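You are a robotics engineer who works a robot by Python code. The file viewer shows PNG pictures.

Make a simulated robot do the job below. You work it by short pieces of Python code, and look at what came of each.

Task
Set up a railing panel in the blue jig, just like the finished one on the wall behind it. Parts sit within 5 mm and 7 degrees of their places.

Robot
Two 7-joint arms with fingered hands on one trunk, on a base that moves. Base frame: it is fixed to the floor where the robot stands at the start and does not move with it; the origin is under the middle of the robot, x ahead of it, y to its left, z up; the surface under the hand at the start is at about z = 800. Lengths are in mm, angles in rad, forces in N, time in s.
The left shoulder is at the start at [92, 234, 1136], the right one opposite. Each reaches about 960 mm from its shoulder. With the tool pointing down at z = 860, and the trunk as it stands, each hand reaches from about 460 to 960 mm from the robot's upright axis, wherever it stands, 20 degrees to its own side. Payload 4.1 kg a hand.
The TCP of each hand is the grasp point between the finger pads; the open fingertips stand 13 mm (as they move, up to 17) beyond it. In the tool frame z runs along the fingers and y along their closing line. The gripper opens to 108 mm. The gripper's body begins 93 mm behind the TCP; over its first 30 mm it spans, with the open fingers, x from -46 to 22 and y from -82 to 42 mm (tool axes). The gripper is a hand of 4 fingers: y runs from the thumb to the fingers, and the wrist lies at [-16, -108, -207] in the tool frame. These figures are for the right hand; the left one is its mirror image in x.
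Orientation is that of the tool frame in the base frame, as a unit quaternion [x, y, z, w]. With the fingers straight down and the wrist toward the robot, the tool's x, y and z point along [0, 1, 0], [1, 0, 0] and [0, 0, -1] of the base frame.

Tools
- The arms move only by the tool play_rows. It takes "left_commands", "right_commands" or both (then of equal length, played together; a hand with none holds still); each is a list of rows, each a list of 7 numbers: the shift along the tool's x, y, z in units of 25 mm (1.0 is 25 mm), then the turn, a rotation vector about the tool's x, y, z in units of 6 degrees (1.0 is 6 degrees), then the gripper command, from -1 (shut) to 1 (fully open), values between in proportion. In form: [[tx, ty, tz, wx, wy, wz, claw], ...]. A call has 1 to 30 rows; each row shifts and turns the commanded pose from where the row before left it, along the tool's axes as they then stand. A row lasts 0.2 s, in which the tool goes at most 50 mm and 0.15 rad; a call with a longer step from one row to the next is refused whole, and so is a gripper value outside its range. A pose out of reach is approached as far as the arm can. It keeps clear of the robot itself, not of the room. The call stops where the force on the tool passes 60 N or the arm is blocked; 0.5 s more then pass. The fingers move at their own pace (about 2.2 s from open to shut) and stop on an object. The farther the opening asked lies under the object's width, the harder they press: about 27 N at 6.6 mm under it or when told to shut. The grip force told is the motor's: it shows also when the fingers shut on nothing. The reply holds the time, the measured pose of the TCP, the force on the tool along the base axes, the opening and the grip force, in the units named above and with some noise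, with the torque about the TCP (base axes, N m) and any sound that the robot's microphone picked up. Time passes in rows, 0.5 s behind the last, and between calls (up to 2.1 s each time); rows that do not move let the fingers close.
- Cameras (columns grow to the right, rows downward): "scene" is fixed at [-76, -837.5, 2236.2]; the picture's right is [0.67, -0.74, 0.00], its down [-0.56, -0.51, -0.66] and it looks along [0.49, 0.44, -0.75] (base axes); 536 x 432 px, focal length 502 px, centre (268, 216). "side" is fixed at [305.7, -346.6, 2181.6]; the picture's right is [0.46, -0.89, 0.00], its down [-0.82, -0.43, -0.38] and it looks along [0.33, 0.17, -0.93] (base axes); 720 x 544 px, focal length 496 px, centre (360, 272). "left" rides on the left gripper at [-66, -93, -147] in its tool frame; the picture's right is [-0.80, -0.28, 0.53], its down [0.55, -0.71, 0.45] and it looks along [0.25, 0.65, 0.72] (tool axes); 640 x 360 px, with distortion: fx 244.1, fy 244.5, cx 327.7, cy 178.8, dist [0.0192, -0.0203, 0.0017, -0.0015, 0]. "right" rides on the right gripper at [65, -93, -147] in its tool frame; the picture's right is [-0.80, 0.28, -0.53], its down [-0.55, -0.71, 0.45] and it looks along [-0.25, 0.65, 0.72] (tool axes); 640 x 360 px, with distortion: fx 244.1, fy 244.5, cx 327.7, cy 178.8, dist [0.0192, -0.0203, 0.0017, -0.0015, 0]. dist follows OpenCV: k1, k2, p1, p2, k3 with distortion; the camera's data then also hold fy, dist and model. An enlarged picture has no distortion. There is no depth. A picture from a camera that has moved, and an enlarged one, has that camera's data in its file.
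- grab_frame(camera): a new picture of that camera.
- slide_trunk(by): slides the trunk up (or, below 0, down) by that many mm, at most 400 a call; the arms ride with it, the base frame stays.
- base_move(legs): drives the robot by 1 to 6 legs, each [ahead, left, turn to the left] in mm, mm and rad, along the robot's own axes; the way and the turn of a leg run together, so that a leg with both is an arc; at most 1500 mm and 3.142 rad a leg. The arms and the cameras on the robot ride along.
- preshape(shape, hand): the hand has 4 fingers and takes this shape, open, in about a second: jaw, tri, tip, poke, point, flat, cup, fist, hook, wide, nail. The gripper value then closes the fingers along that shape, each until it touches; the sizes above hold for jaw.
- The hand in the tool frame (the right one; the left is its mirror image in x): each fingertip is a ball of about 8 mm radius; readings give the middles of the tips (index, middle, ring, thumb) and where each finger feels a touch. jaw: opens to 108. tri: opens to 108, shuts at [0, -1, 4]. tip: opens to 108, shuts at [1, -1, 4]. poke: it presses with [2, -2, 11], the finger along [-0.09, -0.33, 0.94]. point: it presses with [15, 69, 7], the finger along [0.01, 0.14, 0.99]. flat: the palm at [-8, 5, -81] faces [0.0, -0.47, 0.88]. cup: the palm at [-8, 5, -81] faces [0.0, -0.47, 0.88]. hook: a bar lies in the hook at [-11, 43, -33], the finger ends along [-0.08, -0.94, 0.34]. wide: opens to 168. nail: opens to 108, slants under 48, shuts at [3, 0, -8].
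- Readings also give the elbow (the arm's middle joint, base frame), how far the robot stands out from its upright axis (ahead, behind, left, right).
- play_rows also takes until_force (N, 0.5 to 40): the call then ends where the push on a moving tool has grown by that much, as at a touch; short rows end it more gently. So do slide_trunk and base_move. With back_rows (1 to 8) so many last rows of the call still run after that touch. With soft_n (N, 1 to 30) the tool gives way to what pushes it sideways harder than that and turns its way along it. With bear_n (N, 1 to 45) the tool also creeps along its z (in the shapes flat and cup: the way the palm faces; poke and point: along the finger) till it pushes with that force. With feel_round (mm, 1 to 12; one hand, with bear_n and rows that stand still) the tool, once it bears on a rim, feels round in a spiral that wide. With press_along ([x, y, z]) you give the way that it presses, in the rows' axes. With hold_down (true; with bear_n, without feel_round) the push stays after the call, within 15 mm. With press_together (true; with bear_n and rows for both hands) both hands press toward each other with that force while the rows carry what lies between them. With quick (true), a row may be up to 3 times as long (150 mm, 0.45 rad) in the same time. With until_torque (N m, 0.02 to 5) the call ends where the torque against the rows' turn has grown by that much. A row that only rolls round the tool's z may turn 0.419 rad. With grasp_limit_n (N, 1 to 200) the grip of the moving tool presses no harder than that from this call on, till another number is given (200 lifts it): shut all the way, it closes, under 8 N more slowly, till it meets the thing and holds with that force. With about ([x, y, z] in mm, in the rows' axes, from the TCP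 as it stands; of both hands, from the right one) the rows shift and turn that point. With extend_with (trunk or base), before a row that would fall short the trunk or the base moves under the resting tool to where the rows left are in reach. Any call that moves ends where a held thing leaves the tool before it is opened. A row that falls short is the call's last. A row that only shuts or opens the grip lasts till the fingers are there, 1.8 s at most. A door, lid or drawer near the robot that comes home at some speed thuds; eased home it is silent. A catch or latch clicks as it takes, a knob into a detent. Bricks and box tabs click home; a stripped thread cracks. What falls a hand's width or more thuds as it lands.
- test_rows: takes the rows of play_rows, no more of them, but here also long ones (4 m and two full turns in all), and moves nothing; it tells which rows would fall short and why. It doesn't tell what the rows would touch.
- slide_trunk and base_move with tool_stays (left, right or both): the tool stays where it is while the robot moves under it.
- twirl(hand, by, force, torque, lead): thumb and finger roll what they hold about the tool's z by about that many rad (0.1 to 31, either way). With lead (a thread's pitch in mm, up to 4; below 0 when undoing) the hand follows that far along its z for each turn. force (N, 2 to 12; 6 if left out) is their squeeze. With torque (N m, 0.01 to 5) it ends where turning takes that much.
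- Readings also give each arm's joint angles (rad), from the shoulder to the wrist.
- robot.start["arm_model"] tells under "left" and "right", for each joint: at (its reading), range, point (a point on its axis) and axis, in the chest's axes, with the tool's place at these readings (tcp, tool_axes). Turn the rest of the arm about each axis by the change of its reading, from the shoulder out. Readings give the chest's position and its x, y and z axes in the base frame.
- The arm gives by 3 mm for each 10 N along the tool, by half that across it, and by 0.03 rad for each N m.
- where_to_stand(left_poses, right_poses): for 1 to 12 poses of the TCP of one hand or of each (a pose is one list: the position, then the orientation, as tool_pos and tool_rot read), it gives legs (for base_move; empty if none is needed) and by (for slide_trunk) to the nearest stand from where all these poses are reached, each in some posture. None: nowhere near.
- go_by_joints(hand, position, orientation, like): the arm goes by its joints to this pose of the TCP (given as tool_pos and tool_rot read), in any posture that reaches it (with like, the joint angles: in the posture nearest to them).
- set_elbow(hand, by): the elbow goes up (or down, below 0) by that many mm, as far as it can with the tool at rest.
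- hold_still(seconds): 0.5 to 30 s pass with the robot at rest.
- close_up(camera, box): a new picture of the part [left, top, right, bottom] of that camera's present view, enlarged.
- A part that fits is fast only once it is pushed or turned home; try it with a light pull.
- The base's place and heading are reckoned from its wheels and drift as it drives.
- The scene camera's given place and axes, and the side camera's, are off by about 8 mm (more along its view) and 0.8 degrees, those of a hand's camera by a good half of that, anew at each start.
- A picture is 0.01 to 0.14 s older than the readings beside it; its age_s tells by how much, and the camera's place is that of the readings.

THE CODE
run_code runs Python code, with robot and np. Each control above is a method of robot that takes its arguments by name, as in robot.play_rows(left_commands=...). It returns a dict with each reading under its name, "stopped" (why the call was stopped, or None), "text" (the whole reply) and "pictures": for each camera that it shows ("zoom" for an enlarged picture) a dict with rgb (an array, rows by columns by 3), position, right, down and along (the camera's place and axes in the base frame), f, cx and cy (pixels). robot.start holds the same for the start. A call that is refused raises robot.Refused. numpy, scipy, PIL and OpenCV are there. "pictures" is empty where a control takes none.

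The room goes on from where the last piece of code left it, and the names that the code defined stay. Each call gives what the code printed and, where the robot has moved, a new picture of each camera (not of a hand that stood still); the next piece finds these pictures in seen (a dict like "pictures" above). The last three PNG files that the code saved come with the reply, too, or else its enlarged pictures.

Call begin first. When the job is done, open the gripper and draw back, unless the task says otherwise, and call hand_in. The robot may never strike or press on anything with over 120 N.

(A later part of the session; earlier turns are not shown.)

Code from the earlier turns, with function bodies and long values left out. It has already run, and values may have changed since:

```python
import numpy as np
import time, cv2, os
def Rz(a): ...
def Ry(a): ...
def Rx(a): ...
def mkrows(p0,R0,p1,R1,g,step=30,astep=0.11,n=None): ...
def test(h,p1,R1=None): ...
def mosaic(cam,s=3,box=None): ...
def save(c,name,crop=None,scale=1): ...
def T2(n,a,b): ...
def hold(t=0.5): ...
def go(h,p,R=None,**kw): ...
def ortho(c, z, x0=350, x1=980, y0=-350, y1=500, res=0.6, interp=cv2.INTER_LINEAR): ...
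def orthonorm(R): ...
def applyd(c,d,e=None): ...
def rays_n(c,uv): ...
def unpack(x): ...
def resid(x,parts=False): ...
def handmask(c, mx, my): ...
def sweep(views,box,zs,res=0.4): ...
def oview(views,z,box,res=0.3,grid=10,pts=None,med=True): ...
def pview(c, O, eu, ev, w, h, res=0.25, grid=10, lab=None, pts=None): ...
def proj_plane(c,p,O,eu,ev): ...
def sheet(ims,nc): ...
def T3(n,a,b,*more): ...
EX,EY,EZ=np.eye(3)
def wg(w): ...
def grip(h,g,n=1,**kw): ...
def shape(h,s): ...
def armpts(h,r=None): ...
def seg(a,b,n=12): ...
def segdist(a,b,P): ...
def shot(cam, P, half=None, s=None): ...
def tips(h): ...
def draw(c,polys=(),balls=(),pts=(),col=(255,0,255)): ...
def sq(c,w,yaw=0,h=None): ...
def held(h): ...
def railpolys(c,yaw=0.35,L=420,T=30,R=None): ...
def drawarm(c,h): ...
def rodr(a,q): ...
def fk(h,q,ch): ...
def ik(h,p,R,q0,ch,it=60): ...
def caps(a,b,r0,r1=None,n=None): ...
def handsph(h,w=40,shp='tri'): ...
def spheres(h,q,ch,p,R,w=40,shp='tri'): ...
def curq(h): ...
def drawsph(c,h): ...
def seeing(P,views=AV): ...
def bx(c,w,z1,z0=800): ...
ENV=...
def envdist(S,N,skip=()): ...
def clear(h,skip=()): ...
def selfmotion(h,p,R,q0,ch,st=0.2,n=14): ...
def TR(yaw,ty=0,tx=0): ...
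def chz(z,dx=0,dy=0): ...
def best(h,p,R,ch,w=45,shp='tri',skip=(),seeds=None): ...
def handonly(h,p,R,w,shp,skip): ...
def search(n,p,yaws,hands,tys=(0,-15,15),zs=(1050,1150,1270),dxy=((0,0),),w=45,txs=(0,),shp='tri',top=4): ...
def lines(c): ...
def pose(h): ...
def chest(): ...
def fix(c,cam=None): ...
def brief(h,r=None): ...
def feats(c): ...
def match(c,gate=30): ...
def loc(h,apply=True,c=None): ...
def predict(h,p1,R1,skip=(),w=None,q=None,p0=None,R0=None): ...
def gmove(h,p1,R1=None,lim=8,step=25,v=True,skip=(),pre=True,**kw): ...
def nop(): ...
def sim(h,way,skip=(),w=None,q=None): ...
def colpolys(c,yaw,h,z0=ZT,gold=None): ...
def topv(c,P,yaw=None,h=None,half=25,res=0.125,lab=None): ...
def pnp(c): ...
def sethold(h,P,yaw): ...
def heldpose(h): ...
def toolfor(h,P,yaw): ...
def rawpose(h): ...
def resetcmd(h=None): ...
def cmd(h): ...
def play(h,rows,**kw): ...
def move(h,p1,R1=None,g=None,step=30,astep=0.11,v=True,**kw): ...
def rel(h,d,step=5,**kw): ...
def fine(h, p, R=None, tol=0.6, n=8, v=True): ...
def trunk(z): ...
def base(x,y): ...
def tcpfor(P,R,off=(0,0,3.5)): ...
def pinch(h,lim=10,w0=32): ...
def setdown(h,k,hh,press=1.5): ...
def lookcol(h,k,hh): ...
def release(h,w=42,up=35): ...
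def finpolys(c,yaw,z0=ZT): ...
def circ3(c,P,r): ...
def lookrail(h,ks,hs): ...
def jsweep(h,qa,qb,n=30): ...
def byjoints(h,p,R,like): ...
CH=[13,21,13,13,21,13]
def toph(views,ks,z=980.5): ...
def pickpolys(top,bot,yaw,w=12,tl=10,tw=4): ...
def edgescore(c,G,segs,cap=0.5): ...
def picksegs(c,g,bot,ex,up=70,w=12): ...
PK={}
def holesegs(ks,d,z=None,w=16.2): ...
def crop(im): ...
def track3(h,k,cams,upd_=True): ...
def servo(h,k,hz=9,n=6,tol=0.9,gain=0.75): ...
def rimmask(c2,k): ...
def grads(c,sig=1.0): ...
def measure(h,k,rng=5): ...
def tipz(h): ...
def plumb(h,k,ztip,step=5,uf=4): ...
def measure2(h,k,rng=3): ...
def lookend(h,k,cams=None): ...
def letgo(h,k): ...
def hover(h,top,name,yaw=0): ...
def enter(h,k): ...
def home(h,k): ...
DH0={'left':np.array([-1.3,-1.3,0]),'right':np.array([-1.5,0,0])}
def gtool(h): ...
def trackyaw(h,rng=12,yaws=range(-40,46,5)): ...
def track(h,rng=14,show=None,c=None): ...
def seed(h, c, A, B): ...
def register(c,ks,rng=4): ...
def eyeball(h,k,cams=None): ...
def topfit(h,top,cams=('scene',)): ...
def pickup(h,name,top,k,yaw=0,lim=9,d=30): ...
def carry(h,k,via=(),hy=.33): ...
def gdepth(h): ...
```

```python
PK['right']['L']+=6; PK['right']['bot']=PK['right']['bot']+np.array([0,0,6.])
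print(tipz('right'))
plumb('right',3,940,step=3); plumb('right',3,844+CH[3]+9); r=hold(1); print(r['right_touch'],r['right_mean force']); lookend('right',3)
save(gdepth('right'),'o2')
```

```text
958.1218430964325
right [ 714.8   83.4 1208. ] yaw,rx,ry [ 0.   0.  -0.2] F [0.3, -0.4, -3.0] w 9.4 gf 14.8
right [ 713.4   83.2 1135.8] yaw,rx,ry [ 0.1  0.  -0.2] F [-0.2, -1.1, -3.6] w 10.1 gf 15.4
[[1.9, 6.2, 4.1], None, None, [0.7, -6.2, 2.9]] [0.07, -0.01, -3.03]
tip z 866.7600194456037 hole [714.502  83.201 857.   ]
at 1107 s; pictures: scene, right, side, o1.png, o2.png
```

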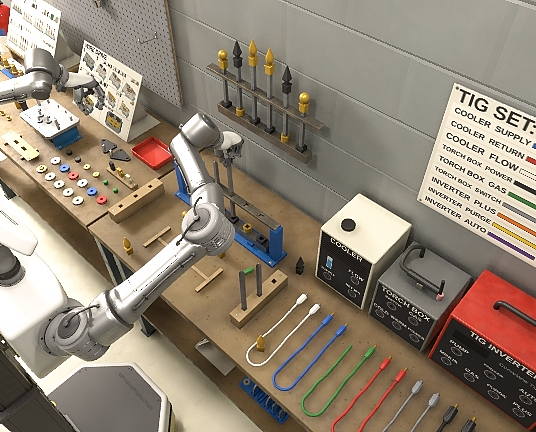

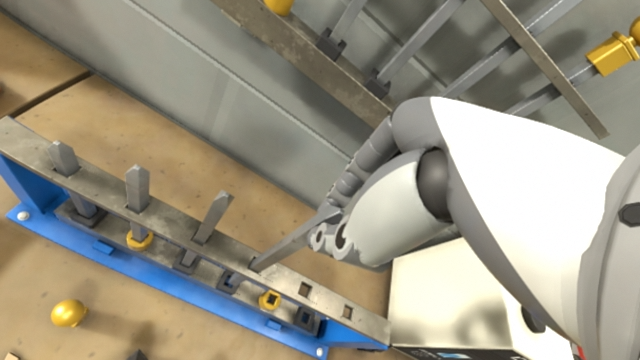

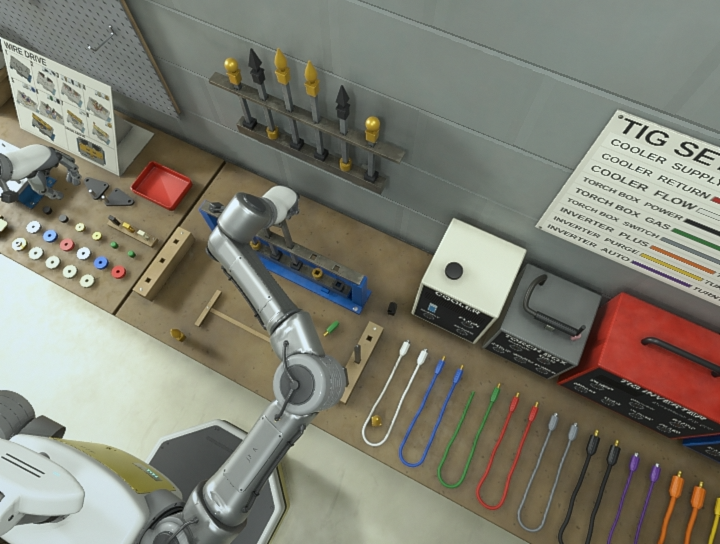

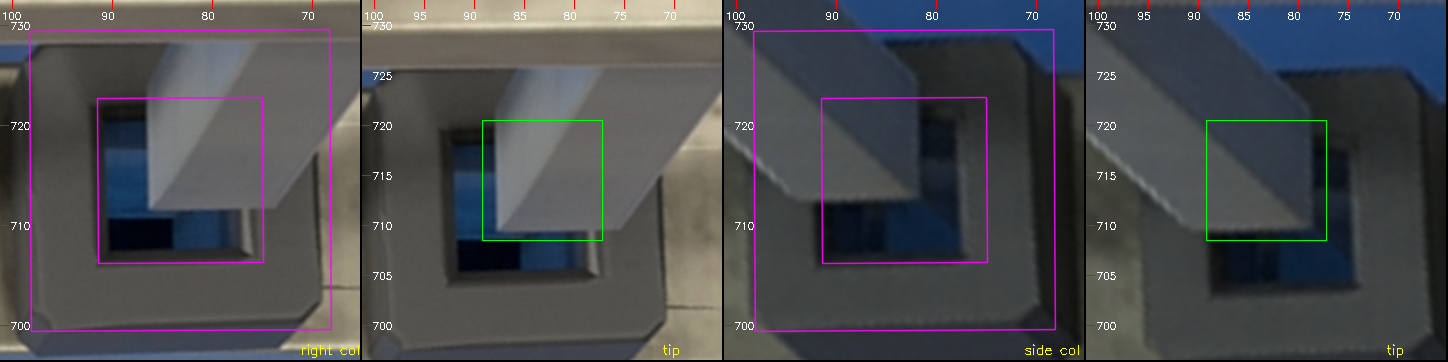

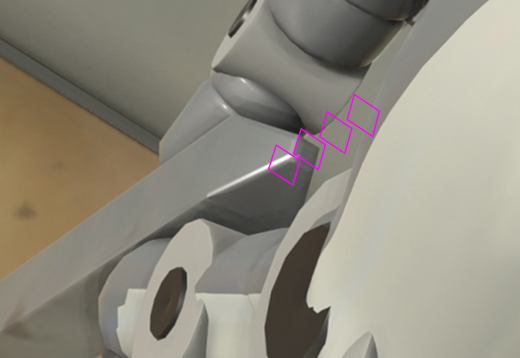

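```python
PK['right']['L']-=5.5; PK['right']['bot']=PK['right']['bot']-np.array([0,0,5.5])
plumb('right',3,844+CH[3]+5,step=2); r=hold(1); print(r['right_touch'],r['right_mean force']); lookend('right',3)
```

```text
right [ 714.7   83.  1126.2] yaw,rx,ry [ 0.1  0.  -0.2] F [-0.1, -0.2, -2.6] w 10.1 gf 14.6
[[0.8, 6.3, 3.7], None, None, [1.2, -6.2, 2.9]] [0.07, 0.3, -3.09]
tip z 863.1516329227293 hole [714.502  83.201 857.   ]
at 1110 s; pictures: scene, right, side, o1.png
```

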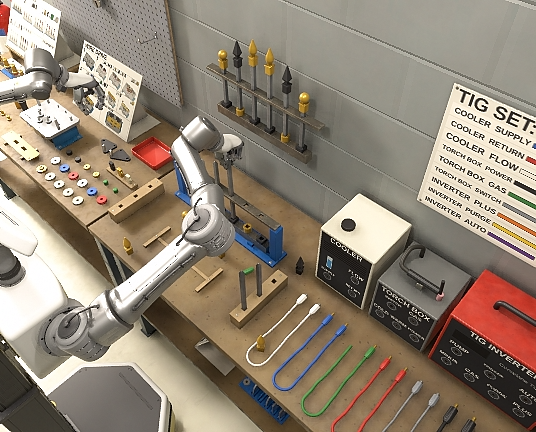

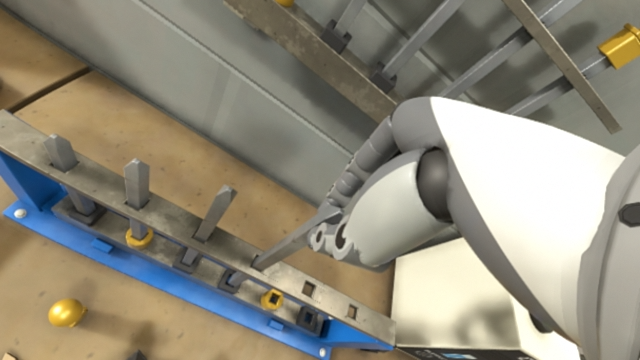

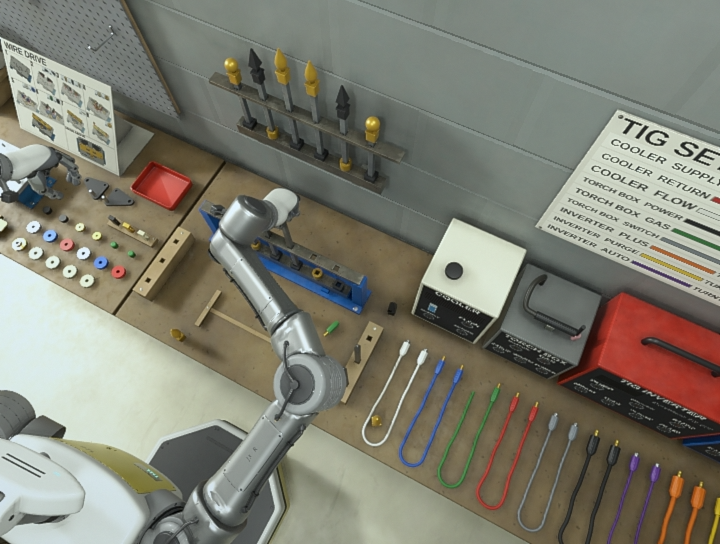

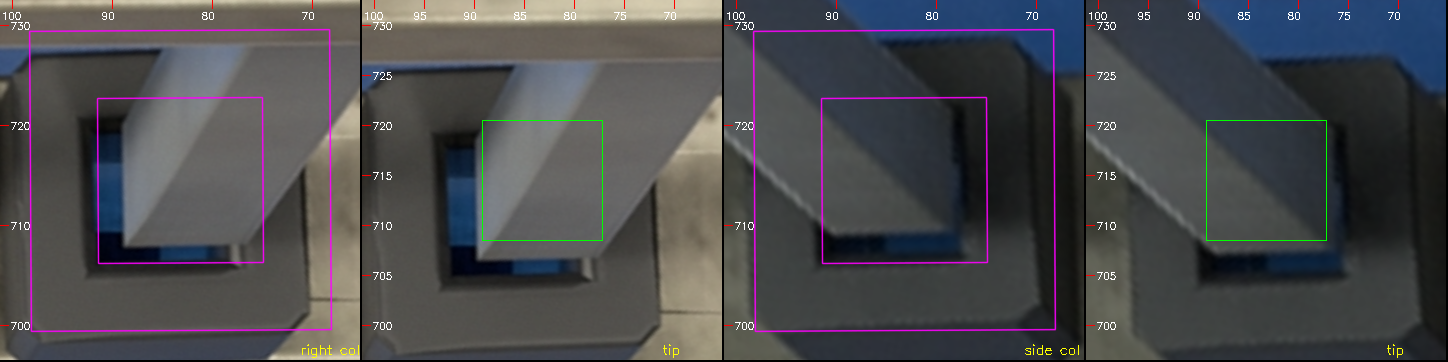

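```python
rel('right',[-0.7,-1.8,-2],step=1.5); hold(.5); lookend('right',3)
ok=home('right',3); print(ok); save(gdepth('right'),'o2')
```

```text
right [ 713.9   81.2 1123.4] yaw,rx,ry [ 0.1  0.  -0.2] F [-0.1, 1.1, -3.4] w 10.2 gf 15.5
tip z 860.2516329227294 hole [714.502  83.201 857.   ]
right [ 713.6   82.2 1089.9] yaw,rx,ry [ 0.1  0.  -0.2] F [0.4, 0.6, -2.3] w 10.5 gf 15.3
tip z 826.7516329227294
right [ 713.4   81.4 1073.9] yaw,rx,ry [ 0.1  0.  -0.2] F [0.1, -0.6, -1.5] w 10.6 gf 15.3 STOP stopped in row 14 (right hand): the force on the tool changed by as much as was asked; the commanded pose now 
tip z 810.7516329227294
[0.53, 0.66, -1.44] [[1.3, 5.5, 2.8], None, None, [1.0, -6.2, 3.1]]
True
at 1120 s; pictures: scene, right, side, o1.png, o2.png
```

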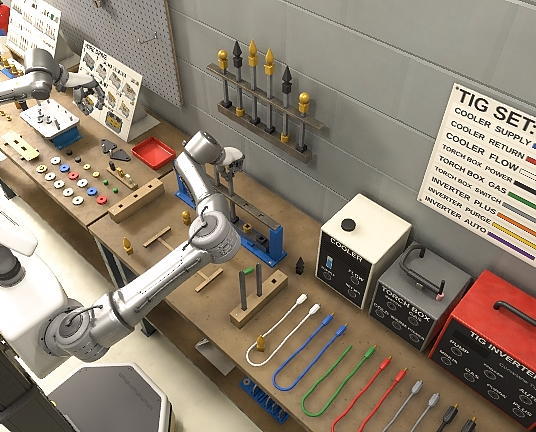

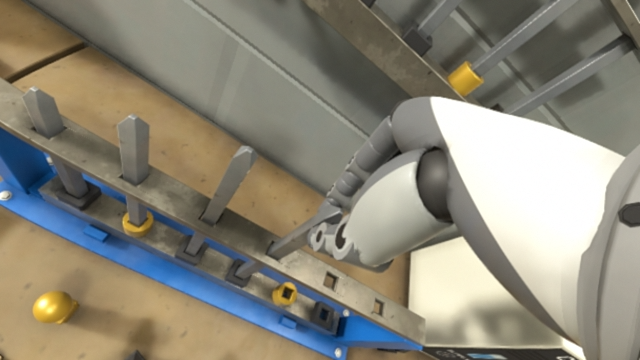

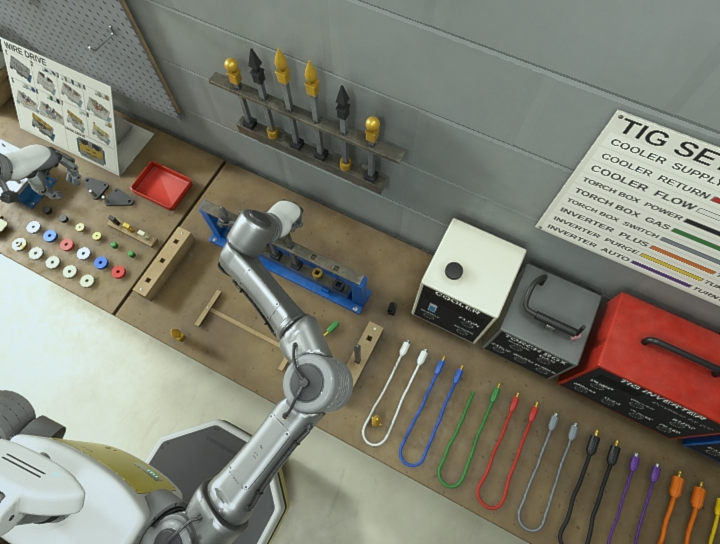

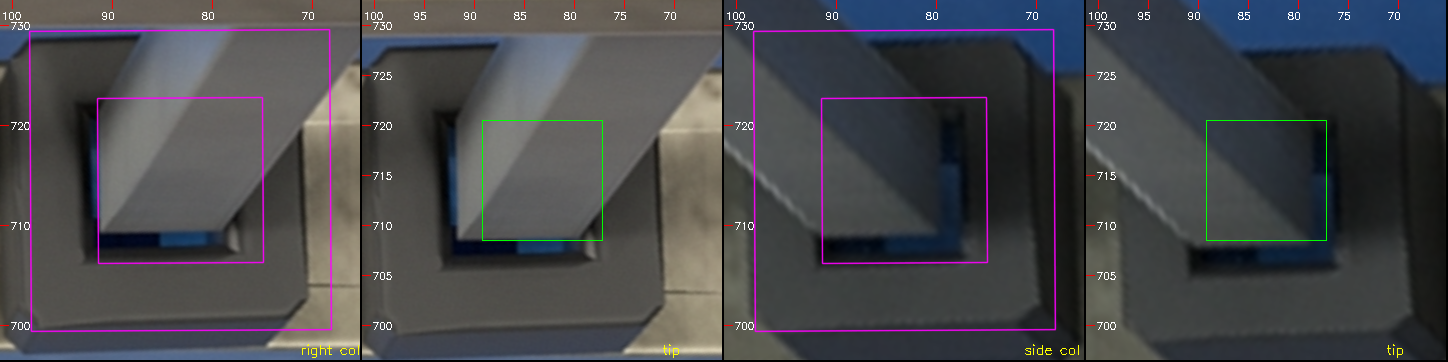

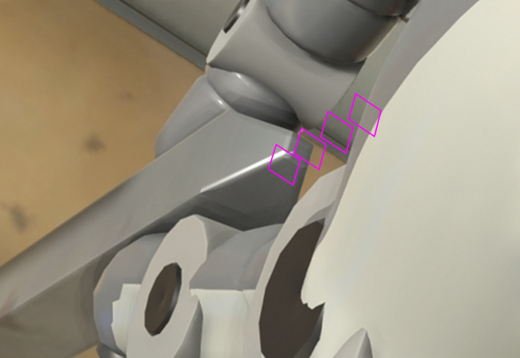

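```python
letgo('right',3)
rel('right',[0,0,30],step=10)
print(curq('right').round(2)); print({k:(np.round(v[0]),np.round(v[1])) if len(v)==2 else v for k,v in ENV.items()})
```

```text
right [ 712.9   81.9 1161.6] yaw,rx,ry [ 0.1  0.1 -0.1] F [0.2, -0.7, 0.3] w 30.6 gf 0.0
[ 1.95  0.72 -1.5   1.45  1.44 -1.28  1.21]
{'table': (352, 1000, -2000, 2000, 700, 800.6), 'wall': (945, 1100, -2000, 2000, 0, 3000), 'cooler': (751, 945, -487, -279, 800, 1057), 'cap': (780, 850, -415, -350, 800, 1080), 'torch': (758, 945, -712, -510, 800, 1030), 'torchh': (780, 910, -700, -530, 800, 1090), 'inv': (762, 945, -1250, -727, 800, 1095), 'invh': (810, 890, -1100, -800, 800, 1160), 'model': (890, 945, -130, 371, 1100, 1457), 'postL': (695, 731, 346, 376, 800, 969), 'postR': (698, 734, -140, -109, 800, 969), 'jig': (675, 756, -143, 380, 800, 811), 'brail': (699, 730, -92, 328, 800, 844), 'rackL': (430, 667, 420, 463, 800, 851), 'rackR': (433, 667, -227, -184, 800, 851), 'pRn': (470.0, 486.0, -214.0, -198.0, 800, 1057), 'pRm': (541.0, 557.0, -213.0, -197.0, 800, 1020), 'tray': (700, 850, 490, 660, 800, 835), 'sign': (600, 945, 720, 1100, 800, 1150), 'peg': (860, 945, 520, 1500, 1050, 2000), 'spear1': (574.6, 604.6, 118.5, 148.5, 800, 890), 'ball1': (576.8, 606.8, 9.899999999999999, 39.9, 800, 864), 'flame1': (365.4, 395.4, 262.8, 292.8, 800, 888), 'spear2': (713.7, 743.7, -237.0, -207.0, 800, 890), 'flame2': (415.7, 445.7, -338.7, -308.7, 800, 888), 'c1': (np.float64(698.6952467577603), np.float64(728.6952467577603), np.float64(208.19825843087114), np.float64(238.19825843087114), 800, 865), 'c5': (np.float64(700.3079220703994), np.float64(730.3079220703994), np.float64(-71.7970973847852), np.float64(-41.797097384785204), 800, 857), 'ball2': (595.0, 625.0, 215.0, 245.0, 800, 865), 'c4': (np.float64(699.9047532422396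), np.float64(729.9047532422396), np.float64(-1.7982584308711296), np.float64(28.20174156912887), 800, 865), 'c3': (np.float64(699.5015844140798), np.float64(729.5015844140798), np.float64(68.20058052304296), np.float64(98.20058052304296), 800, 857), 'c0': (np.float64(698.2920779296005), np.float64(728.2920779296005), np.float64(278.1970973847852), np.float64(308.1970973847852), 800, 857), 'plugR': (380, 668, -698, -679, 800, 818), 'pinR': (660, 683, -692, -685, 800, 812), 'plugG': (380, 678, -754, -733, 800, 820), 'plugs1': (380, 682, -660, -280, 800, 819), 'plugs2': (380, 682, -1300, -770, 800, 820), 'c2': (np.float64(699.0984155859201), np.float64(729.0984155859201), np.float64(138.19941947695705), np.float64(168.19941947695705), 800, 857), 'trail': (698, 731, -133, 369, 968, 981), 'p2': (np.float64(707.0984155859201), np.float64(721.0984155859201), np.float64(146.19941947695705), np.float64(160.19941947695705), 800, 1095.5), 'p1': (np.float64(706.6952467577603), np.float64(720.6952467577603), np.float64(216.19825843087114), np.float64(230.19825843087114), 800, 1060.5), 'p0': (np.float64(706.2920779296005), np.float64(720.2920779296005), np.float64(286.1970973847852), np.float64(300.1970973847852), 800, 1025.5), 'p3': (np.float64(707.5015844140798), np.float64(721.5015844140798), np.float64(76.20058052304296), np.float64(90.20058052304296), 800, 1095.5)}
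at 1126 s; pictures: scene, right, side
```

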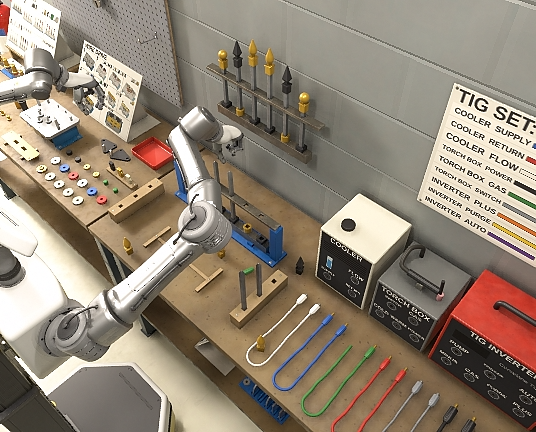

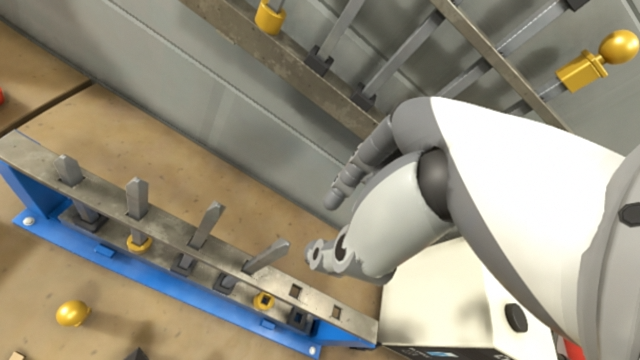

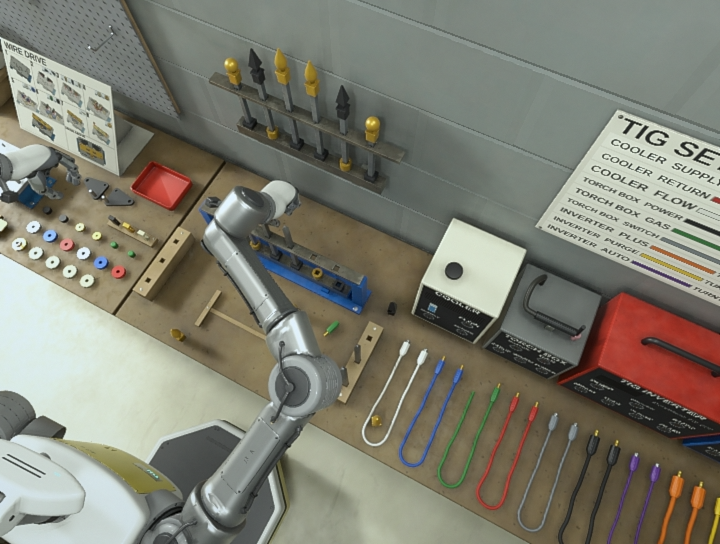

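```python
a=robot.start['pictures']['side']['rgb']; b=seen['side']['rgb']
from PIL import Image
im=np.hstack([a[200:480,130:560],b[200:480,130:560]]); save(cv2.resize(im,None,fx=2,fy=2,interpolation=cv2.INTER_CUBIC),'o1')
top=np.array([477.6+1.3,-206.4-1.2,1056])
print(sim('right',[([600,-60,1160],TR(0)),(top+[0,0,100],TR(0)),(top+[0,0,35],TR(0)),(top+[0,0,-30],TR(0)),(top+[0,0,190],TR(0))],skip=('pRn',)))
```

```text
([((54.5, 'hand', 'p3'), True), ((126.7, 'hand', 'pRm'), True), ((69.4, 'hand', 'pRm'), True), ((29.6, 'hand', 'pRm'), True), ((34.2, 'hand', 'pRm'), True)], array([ 2.068,  1.645, -1.371,  2.168,  1.721, -1.446,  1.001]))
at 1126 s; pictures: o1.png
```

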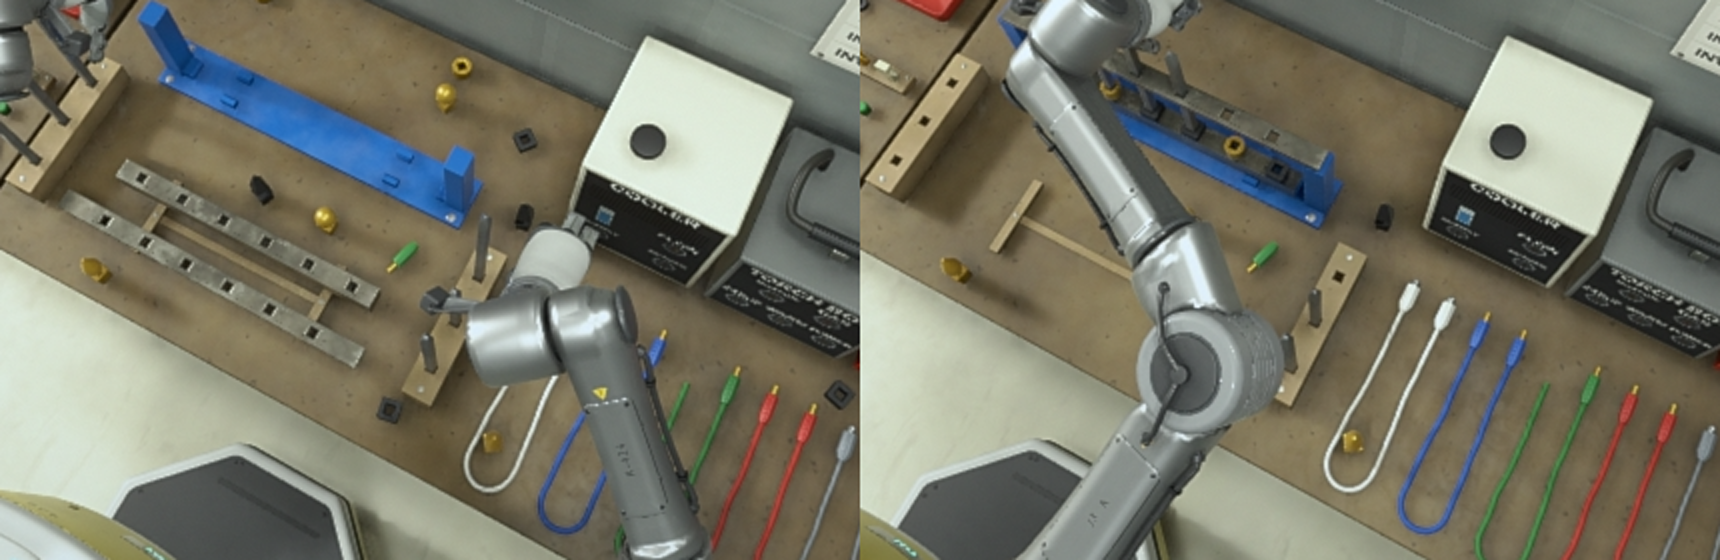

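```python
gmove('right',[600,-60,1160],TR(0),step=20,v=False); gmove('right',top+[0,0,90],TR(0),step=20,v=False)
gmove('right',top+[0,0,35],TR(35),step=15,skip=('pRn',)); hold(.5)
c=shot('right',top-[0,0,10],s=6); cA=c
def tf(c,top):
    im=pview(c,top,-EY,EX,30,30,0.08,5,'tip plane'); im2=pview(c,top-[0,0,10],-EY,EX,30,30,0.08,5,'shoulder')
    for i,w in((im,4),(im2,12)): cv2.rectangle(i,(int(187.5-w/.16),)*2,(int(187.5+w/.16),)*2,(255,0,255),1)
    return [im,im2]
gmove('right',top+[0,0,35],TR(0),step=15,skip=('pRn',)); hold(.5)
cB=shot('right',top-[0,0,10],s=6)
save(sheet(tf(cA,top)+tf(cB,top),4),'o1'); print(cA['position']-top,cB['position']-top)
```

```text
right [ 479.  -206.7 1092.2] yaw,rx,ry [35.   0.3 -0.3] F [0.4, 0.4, -0.3] w 30.6 gf 0.1
   clear (72.7, 'hand', 'pRm') q [ 1.72  1.77 -1.42  2.3   1.78 -0.93  0.33]
right [ 479.3 -206.4 1090.4] yaw,rx,ry [0.2 0.1 0.1] F [0.6, 1.0, -0.8] w 30.6 gf 0.0
   clear (68.7, 'hand', 'pRm') q [ 1.77  1.73 -1.48  2.45  1.36 -1.18  1.2 ]
[-113.626   -2.098  178.289] [-95.294  63.932 177.502]
at 1141 s; pictures: scene, right, side, o1.png
```

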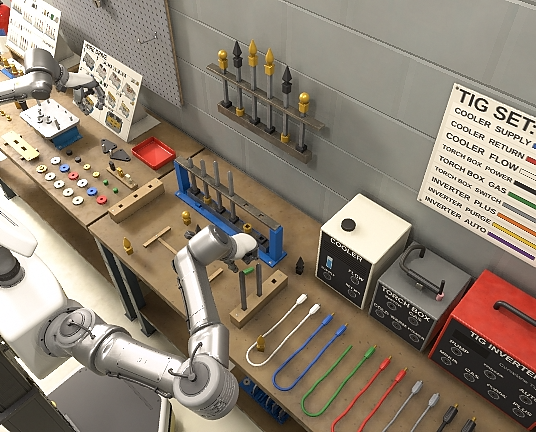

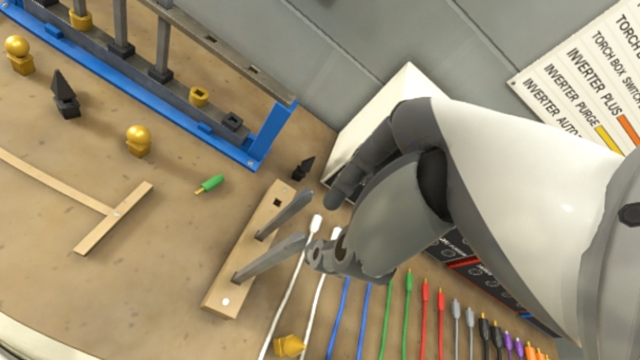

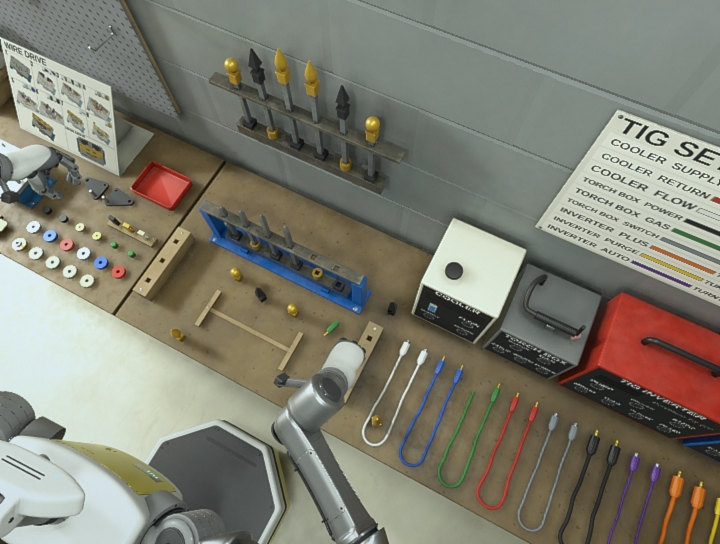

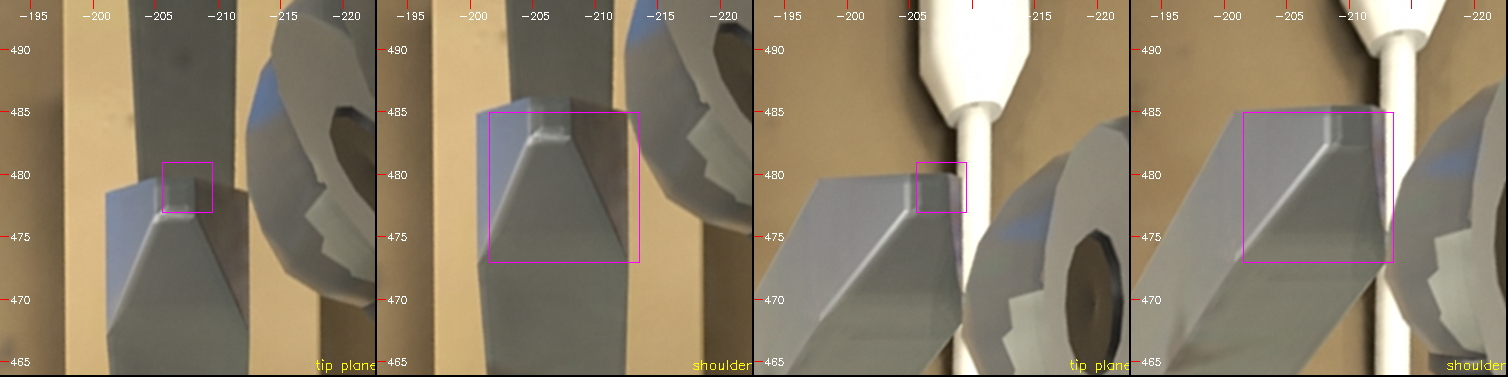

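```python
top=np.array([478.3,-206.6,1056])
pickup('right','pRn',top,4,yaw=0,lim=14,d=30)
save(gdepth('right'),'o2'); brief('right'); print(tipz('right'))
```

```text
(29.8, 'hand', 'pRm')
[[0.6, 4.8, 3.2], None, None, [0.5, -6.6, 2.2]] 13.6
[[1.1, 6.6, 3.8], None, None, [0.1, -5.3, 3.0]] [[0.7, 10.4, 4.5], [1.0, -12.4, 2.9]] [-0.17, -0.25, 1.11] 9.5
L 216.29992987895616
[[1.1, 6.1, 4.2], None, None, [1.2, -6.2, 3.2]] [[0.4, 10.0, 4.0], [0.3, -11.5, 1.9]] [-0.16, 0.06, -2.73] 9.8
[[0.7, 6.2, 4.0], None, None, [1.0, -5.9, 3.9]] [[0.4, 10.0, 4.0], [0.3, -11.5, 1.9]] [0.14, -0.01, -2.77] 9.8
[[1.5, 4.7, 4.0], None, None, [1.2, -8.2, 3.2]] [[0.4, 10.0, 4.0], [0.3, -11.5, 1.9]] [-0.02, 0.15, -2.68] 9.9
right [ 478.2 -207.5 1091.7] yaw,rx,ry [-0.2  0.1  0.1] F [0.0, 0.4, -1.6] w 9.9 gf 13.4
872.0046873219352
at 1162 s; pictures: scene, right, side, o2.png
```

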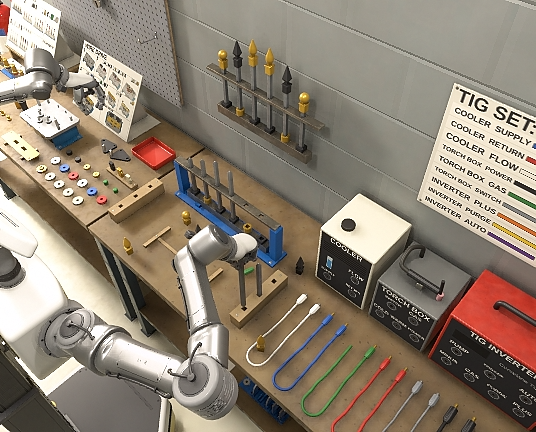

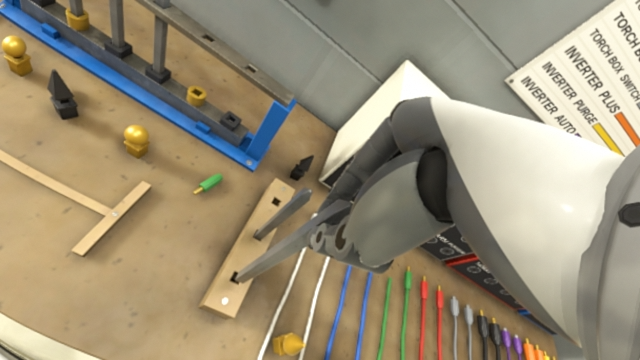

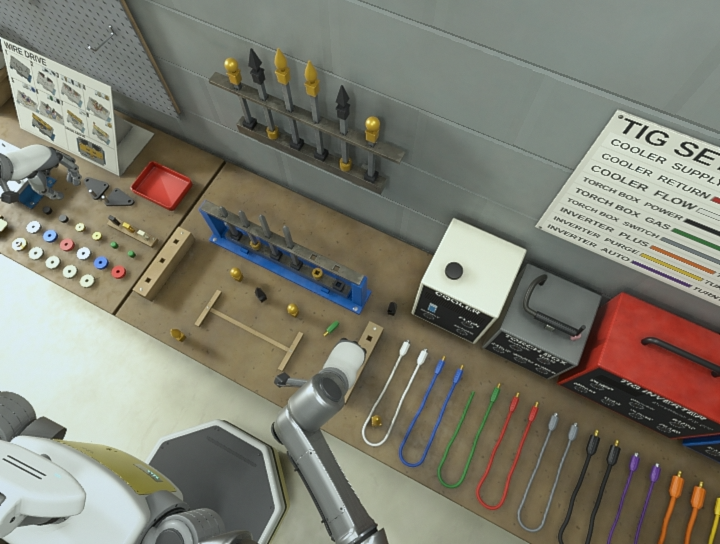

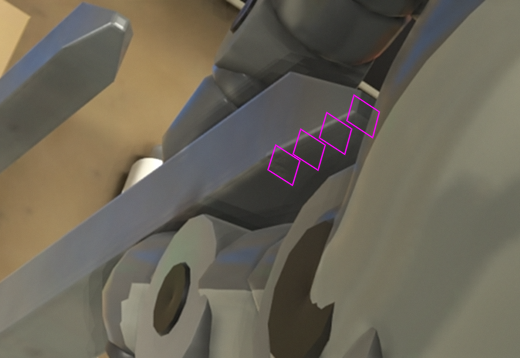

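```python
print(DH0)
e=carry('right',4,via=[(490,-90),(640,5)])
```

```text
{'left': array([-1.3, -1.3,  0. ]), 'right': array([0.5, 0.5, 0. ])}
[[1.3, 4.9, 3.8], None, None, [1.1, -6.9, 2.6]]
  tip tool [ -0.8  -5.3 219.4] world [ 730.3   12.7 1018.4] lean [1.12 0.85] yaw 2.3 score 2.11
off [-0.1 -0.7] predicted tip-hole [0.  0.9 9.5]
at 1189 s; pictures: scene, right, side, o2.png, o1.png
```

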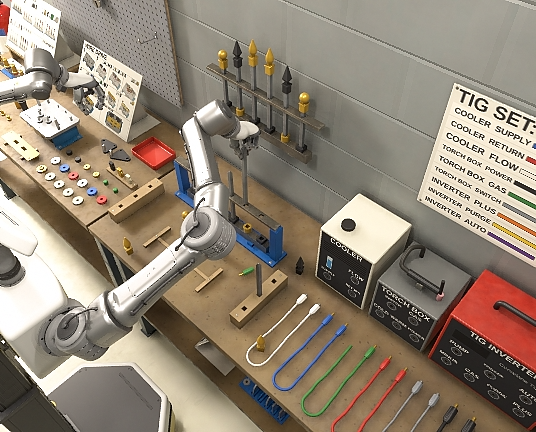

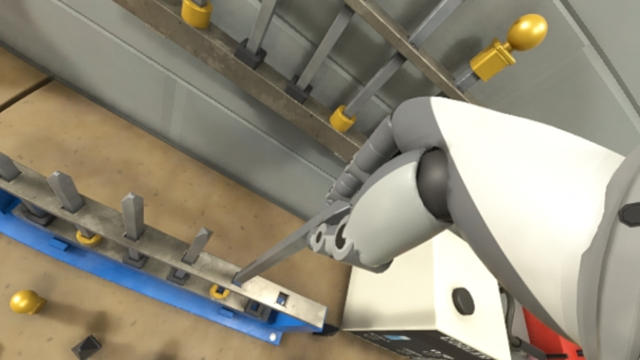

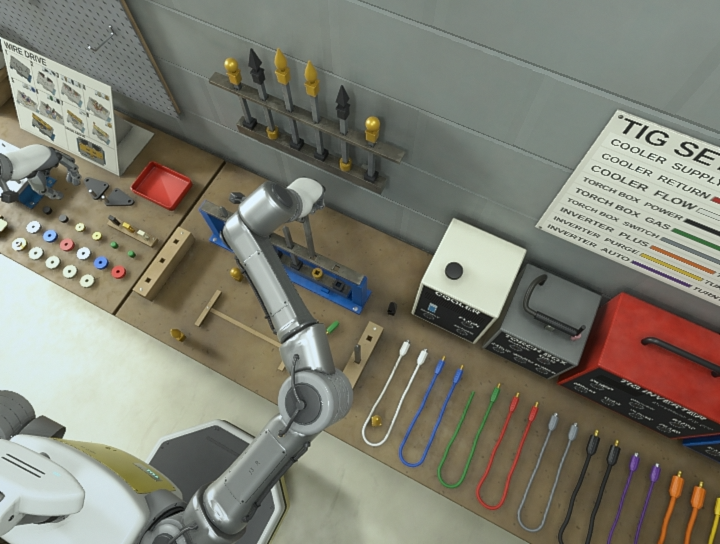

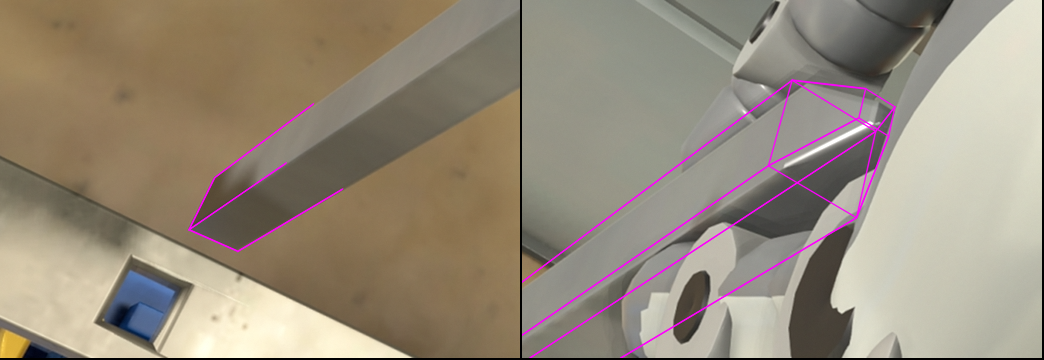

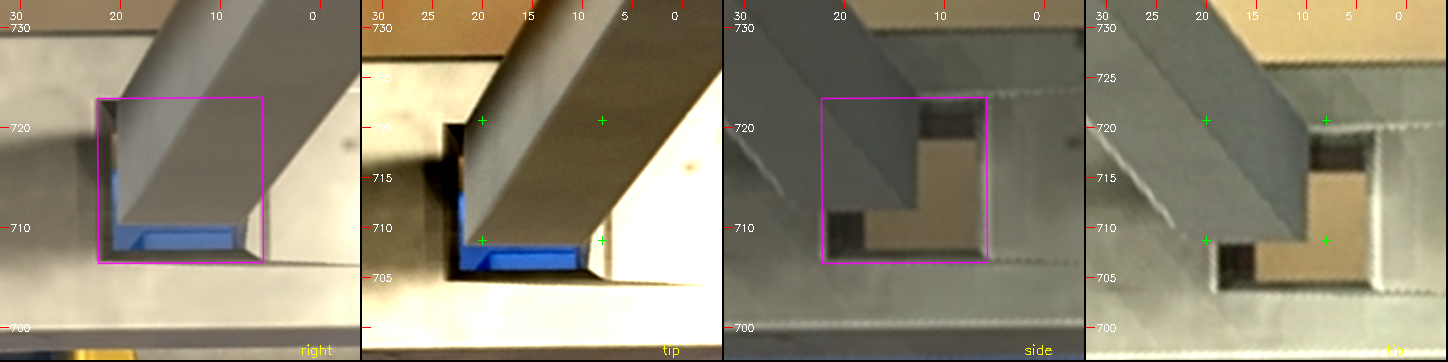

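```python
p0=pose('right')[0]; tgt=p0+[0.3,-1.8,-3]
move('right',tgt,step=2); fine('right',tgt,tol=.6,n=4); hold(2)
print(enter('right',4)); save(gdepth('right'),'o2')
```

```text
right [ 721.9   13.4 1203.2] yaw,rx,ry [-1.7 -0.2  0.4] F [0.5, -1.0, -2.8] w 8.6 gf 13.9
right [ 722.1   14.7 1203.7] yaw,rx,ry [-1.7 -0.2  0.4] F [0.2, -0.5, -1.9] w 8.6 gf 13.5
right [ 722.3   14.8 1178.3] yaw,rx,ry [-1.7 -0.2  0.4] F [0.2, 0.5, -2.4] w 8.6 gf 13.6
tip z 958.8987270009297
right [ 716.2   12.4 1162.6] yaw,rx,ry [-1.7 -0.2  0.4] F [-0.2, -0.1, -3.1] w 8.6 gf 13.9
right [ 715.6   12.3 1091. ] yaw,rx,ry [-1.7 -0.2  0.4] F [0.2, -0.3, -3.0] w 8.6 gf 14.5
tip z 873.956623716706 hole [714.905  13.202 865.   ]
True
at 1205 s; pictures: scene, right, side, o1.png, o2.png
```

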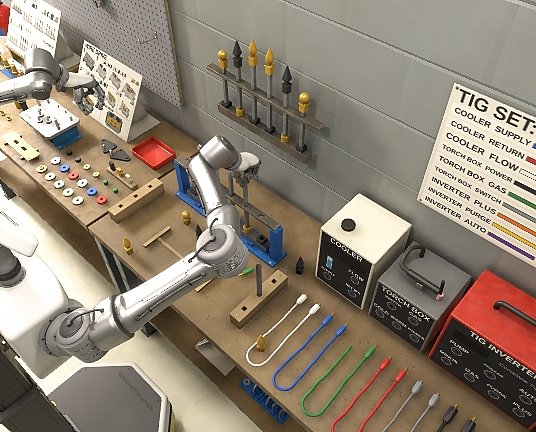

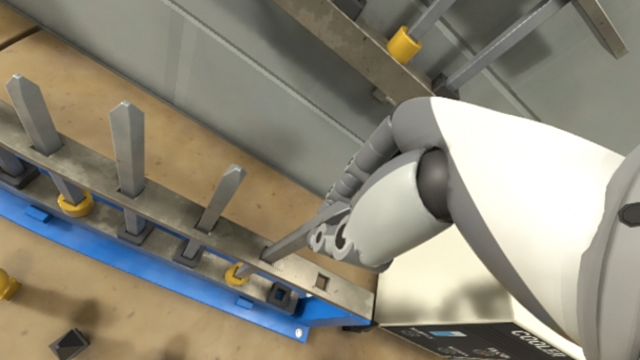

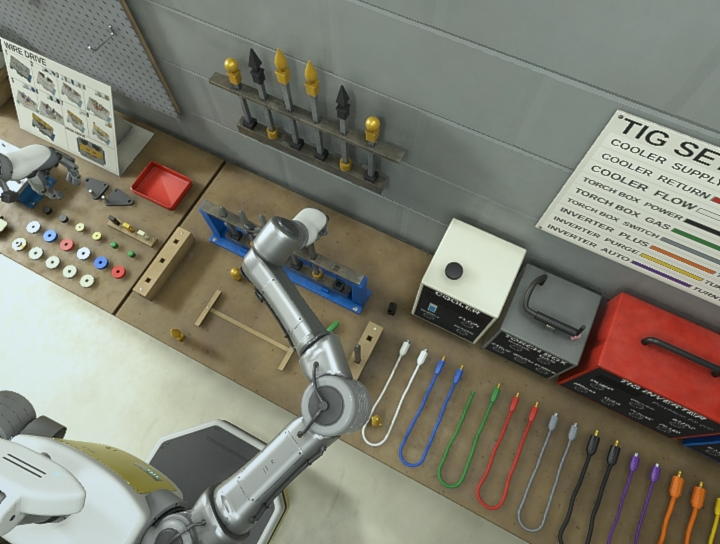

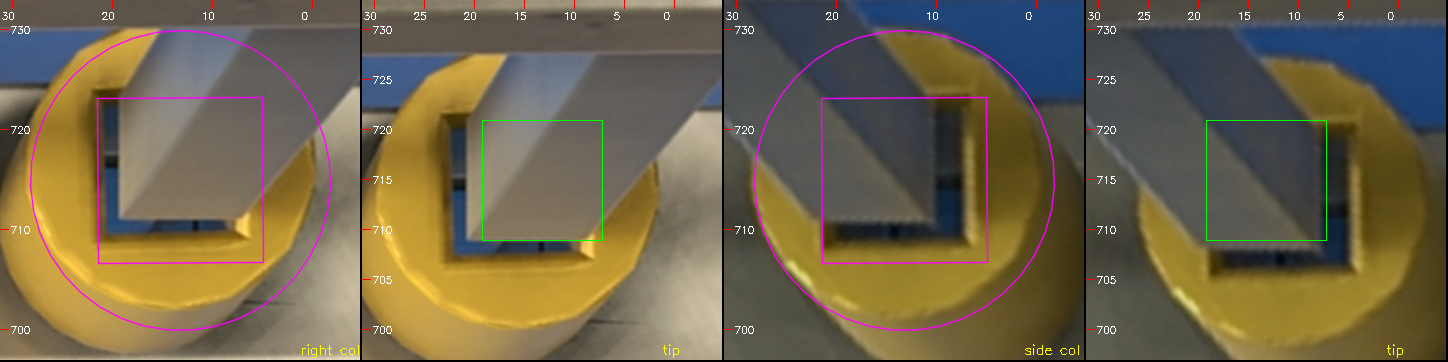

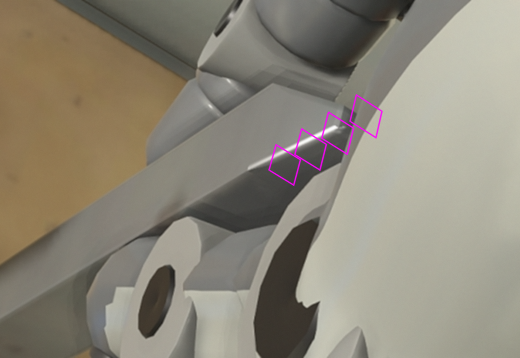

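```python
rel('right',[-0.8,0.3,-2],step=1.5,v=False)
ok=home('right',4); print(ok); save(gdepth('right'),'o2')
if ok: letgo('right',4); rel('right',[0,0,40],step=10)
```

```text
right [ 714.1   13.8 1055.4] yaw,rx,ry [-1.7 -0.2  0.4] F [0.8, -0.7, -2.8] w 9.3 gf 14.0
tip z 836.0565969720299
right [ 715.    12.7 1028.6] yaw,rx,ry [-1.7 -0.2  0.4] F [1.4, 0.1, -1.6] w 9.7 gf 14.4 STOP stopped in row 21 (right hand): the force on the tool changed by as much as was asked; the commanded pose now 
tip z 809.2565969720297
[1.54, -0.24, -0.71] [[1.8, 5.7, 4.3], None, None, [1.0, -5.1, 2.2]]
True
right [ 712.9   13.  1128.1] yaw,rx,ry [-1.7 -0.2  0.4] F [0.2, -1.0, 0.2] w 30.0 gf 0.1
at 1222 s; pictures: scene, right, side, o2.png
```

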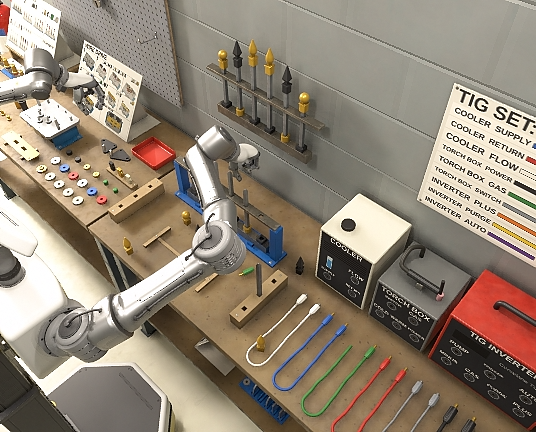

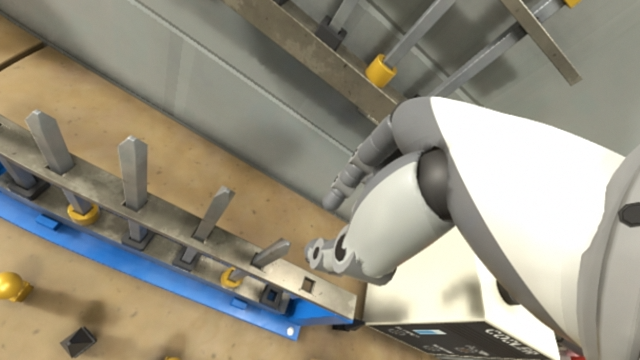

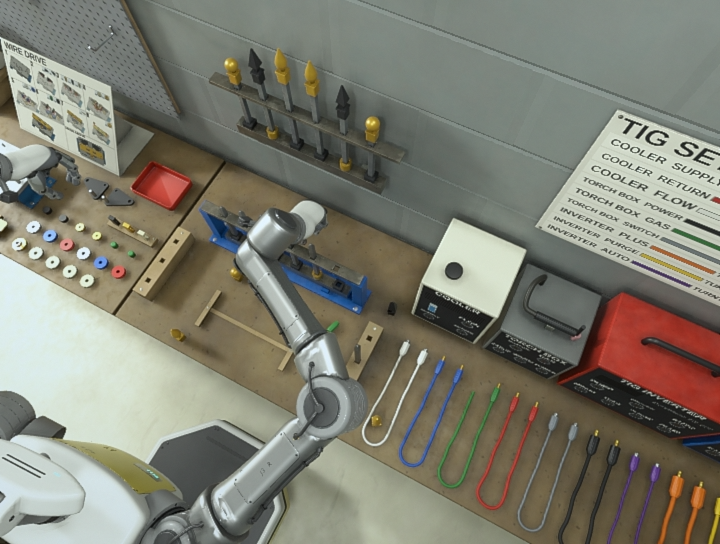

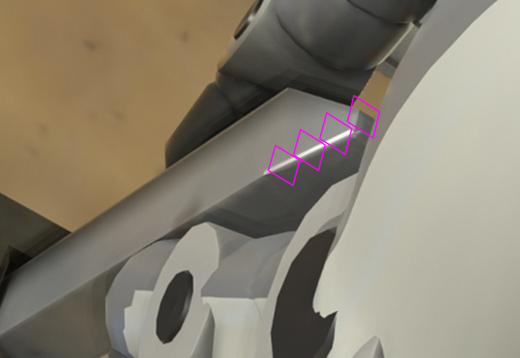

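```python
top=np.array([548.9+.7,-204.9-.2,1021])
print(sim('right',[([620,-80,1130],TR(0)),(top+[0,0,90],TR(0)),(top+[0,0,35],TR(35)),(top+[0,0,35],TR(0)),(top+[0,0,-30],TR(0)),(top+[0,0,190],TR(0))],skip=('pRm',)))
gmove('right',[620,-80,1130],TR(0),step=20,v=False); gmove('right',top+[0,0,90],TR(0),step=20,v=False)
gmove('right',top+[0,0,35],TR(35),step=15,skip=('pRm',)); hold(.5)
cA=shot('right',top-[0,0,10],s=6)
gmove('right',top+[0,0,35],TR(0),step=15,skip=('pRm',)); hold(.5)
cB=shot('right',top-[0,0,10],s=6)
save(sheet(tf(cA,top)+tf(cB,top),4),'o1'); print(cA['position']-top,cB['position']-top)
```

```text
([((55.9, 'hand', 'p4'), True), ((129.7, 'hand', 'p4'), True), ((151.0, 'hand', 'trail'), True), ((150.8, 'hand', 'trail'), True), ((128.0, 'hand', 'rackR'), True), ((135.7, 'hand', 'trail'), True)], array([ 1.945,  1.534, -1.41 ,  2.047,  1.6  , -1.341,  0.973]))
right [ 551.6 -207.2 1056.7] yaw,rx,ry [34.9  0.1 -0.2] F [-0.2, -0.7, -0.4] w 30.0 gf 0.1
   clear (150.6, 'hand', 'trail') q [ 1.66  1.61 -1.48  2.12  1.71 -0.86  0.29]
right [ 550.3 -203.9 1055.8] yaw,rx,ry [-0.2  0.  -0.2] F [-0.1, 0.4, -0.1] w 30.0 gf 0.1
   clear (150.0, 'hand', 'trail') q [ 1.69  1.57 -1.54  2.27  1.24 -1.1   1.2 ]
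[-111.628   -4.19   176.791] [-95.204  63.838 175.601]
at 1234 s; pictures: scene, right, side, o1.png
```

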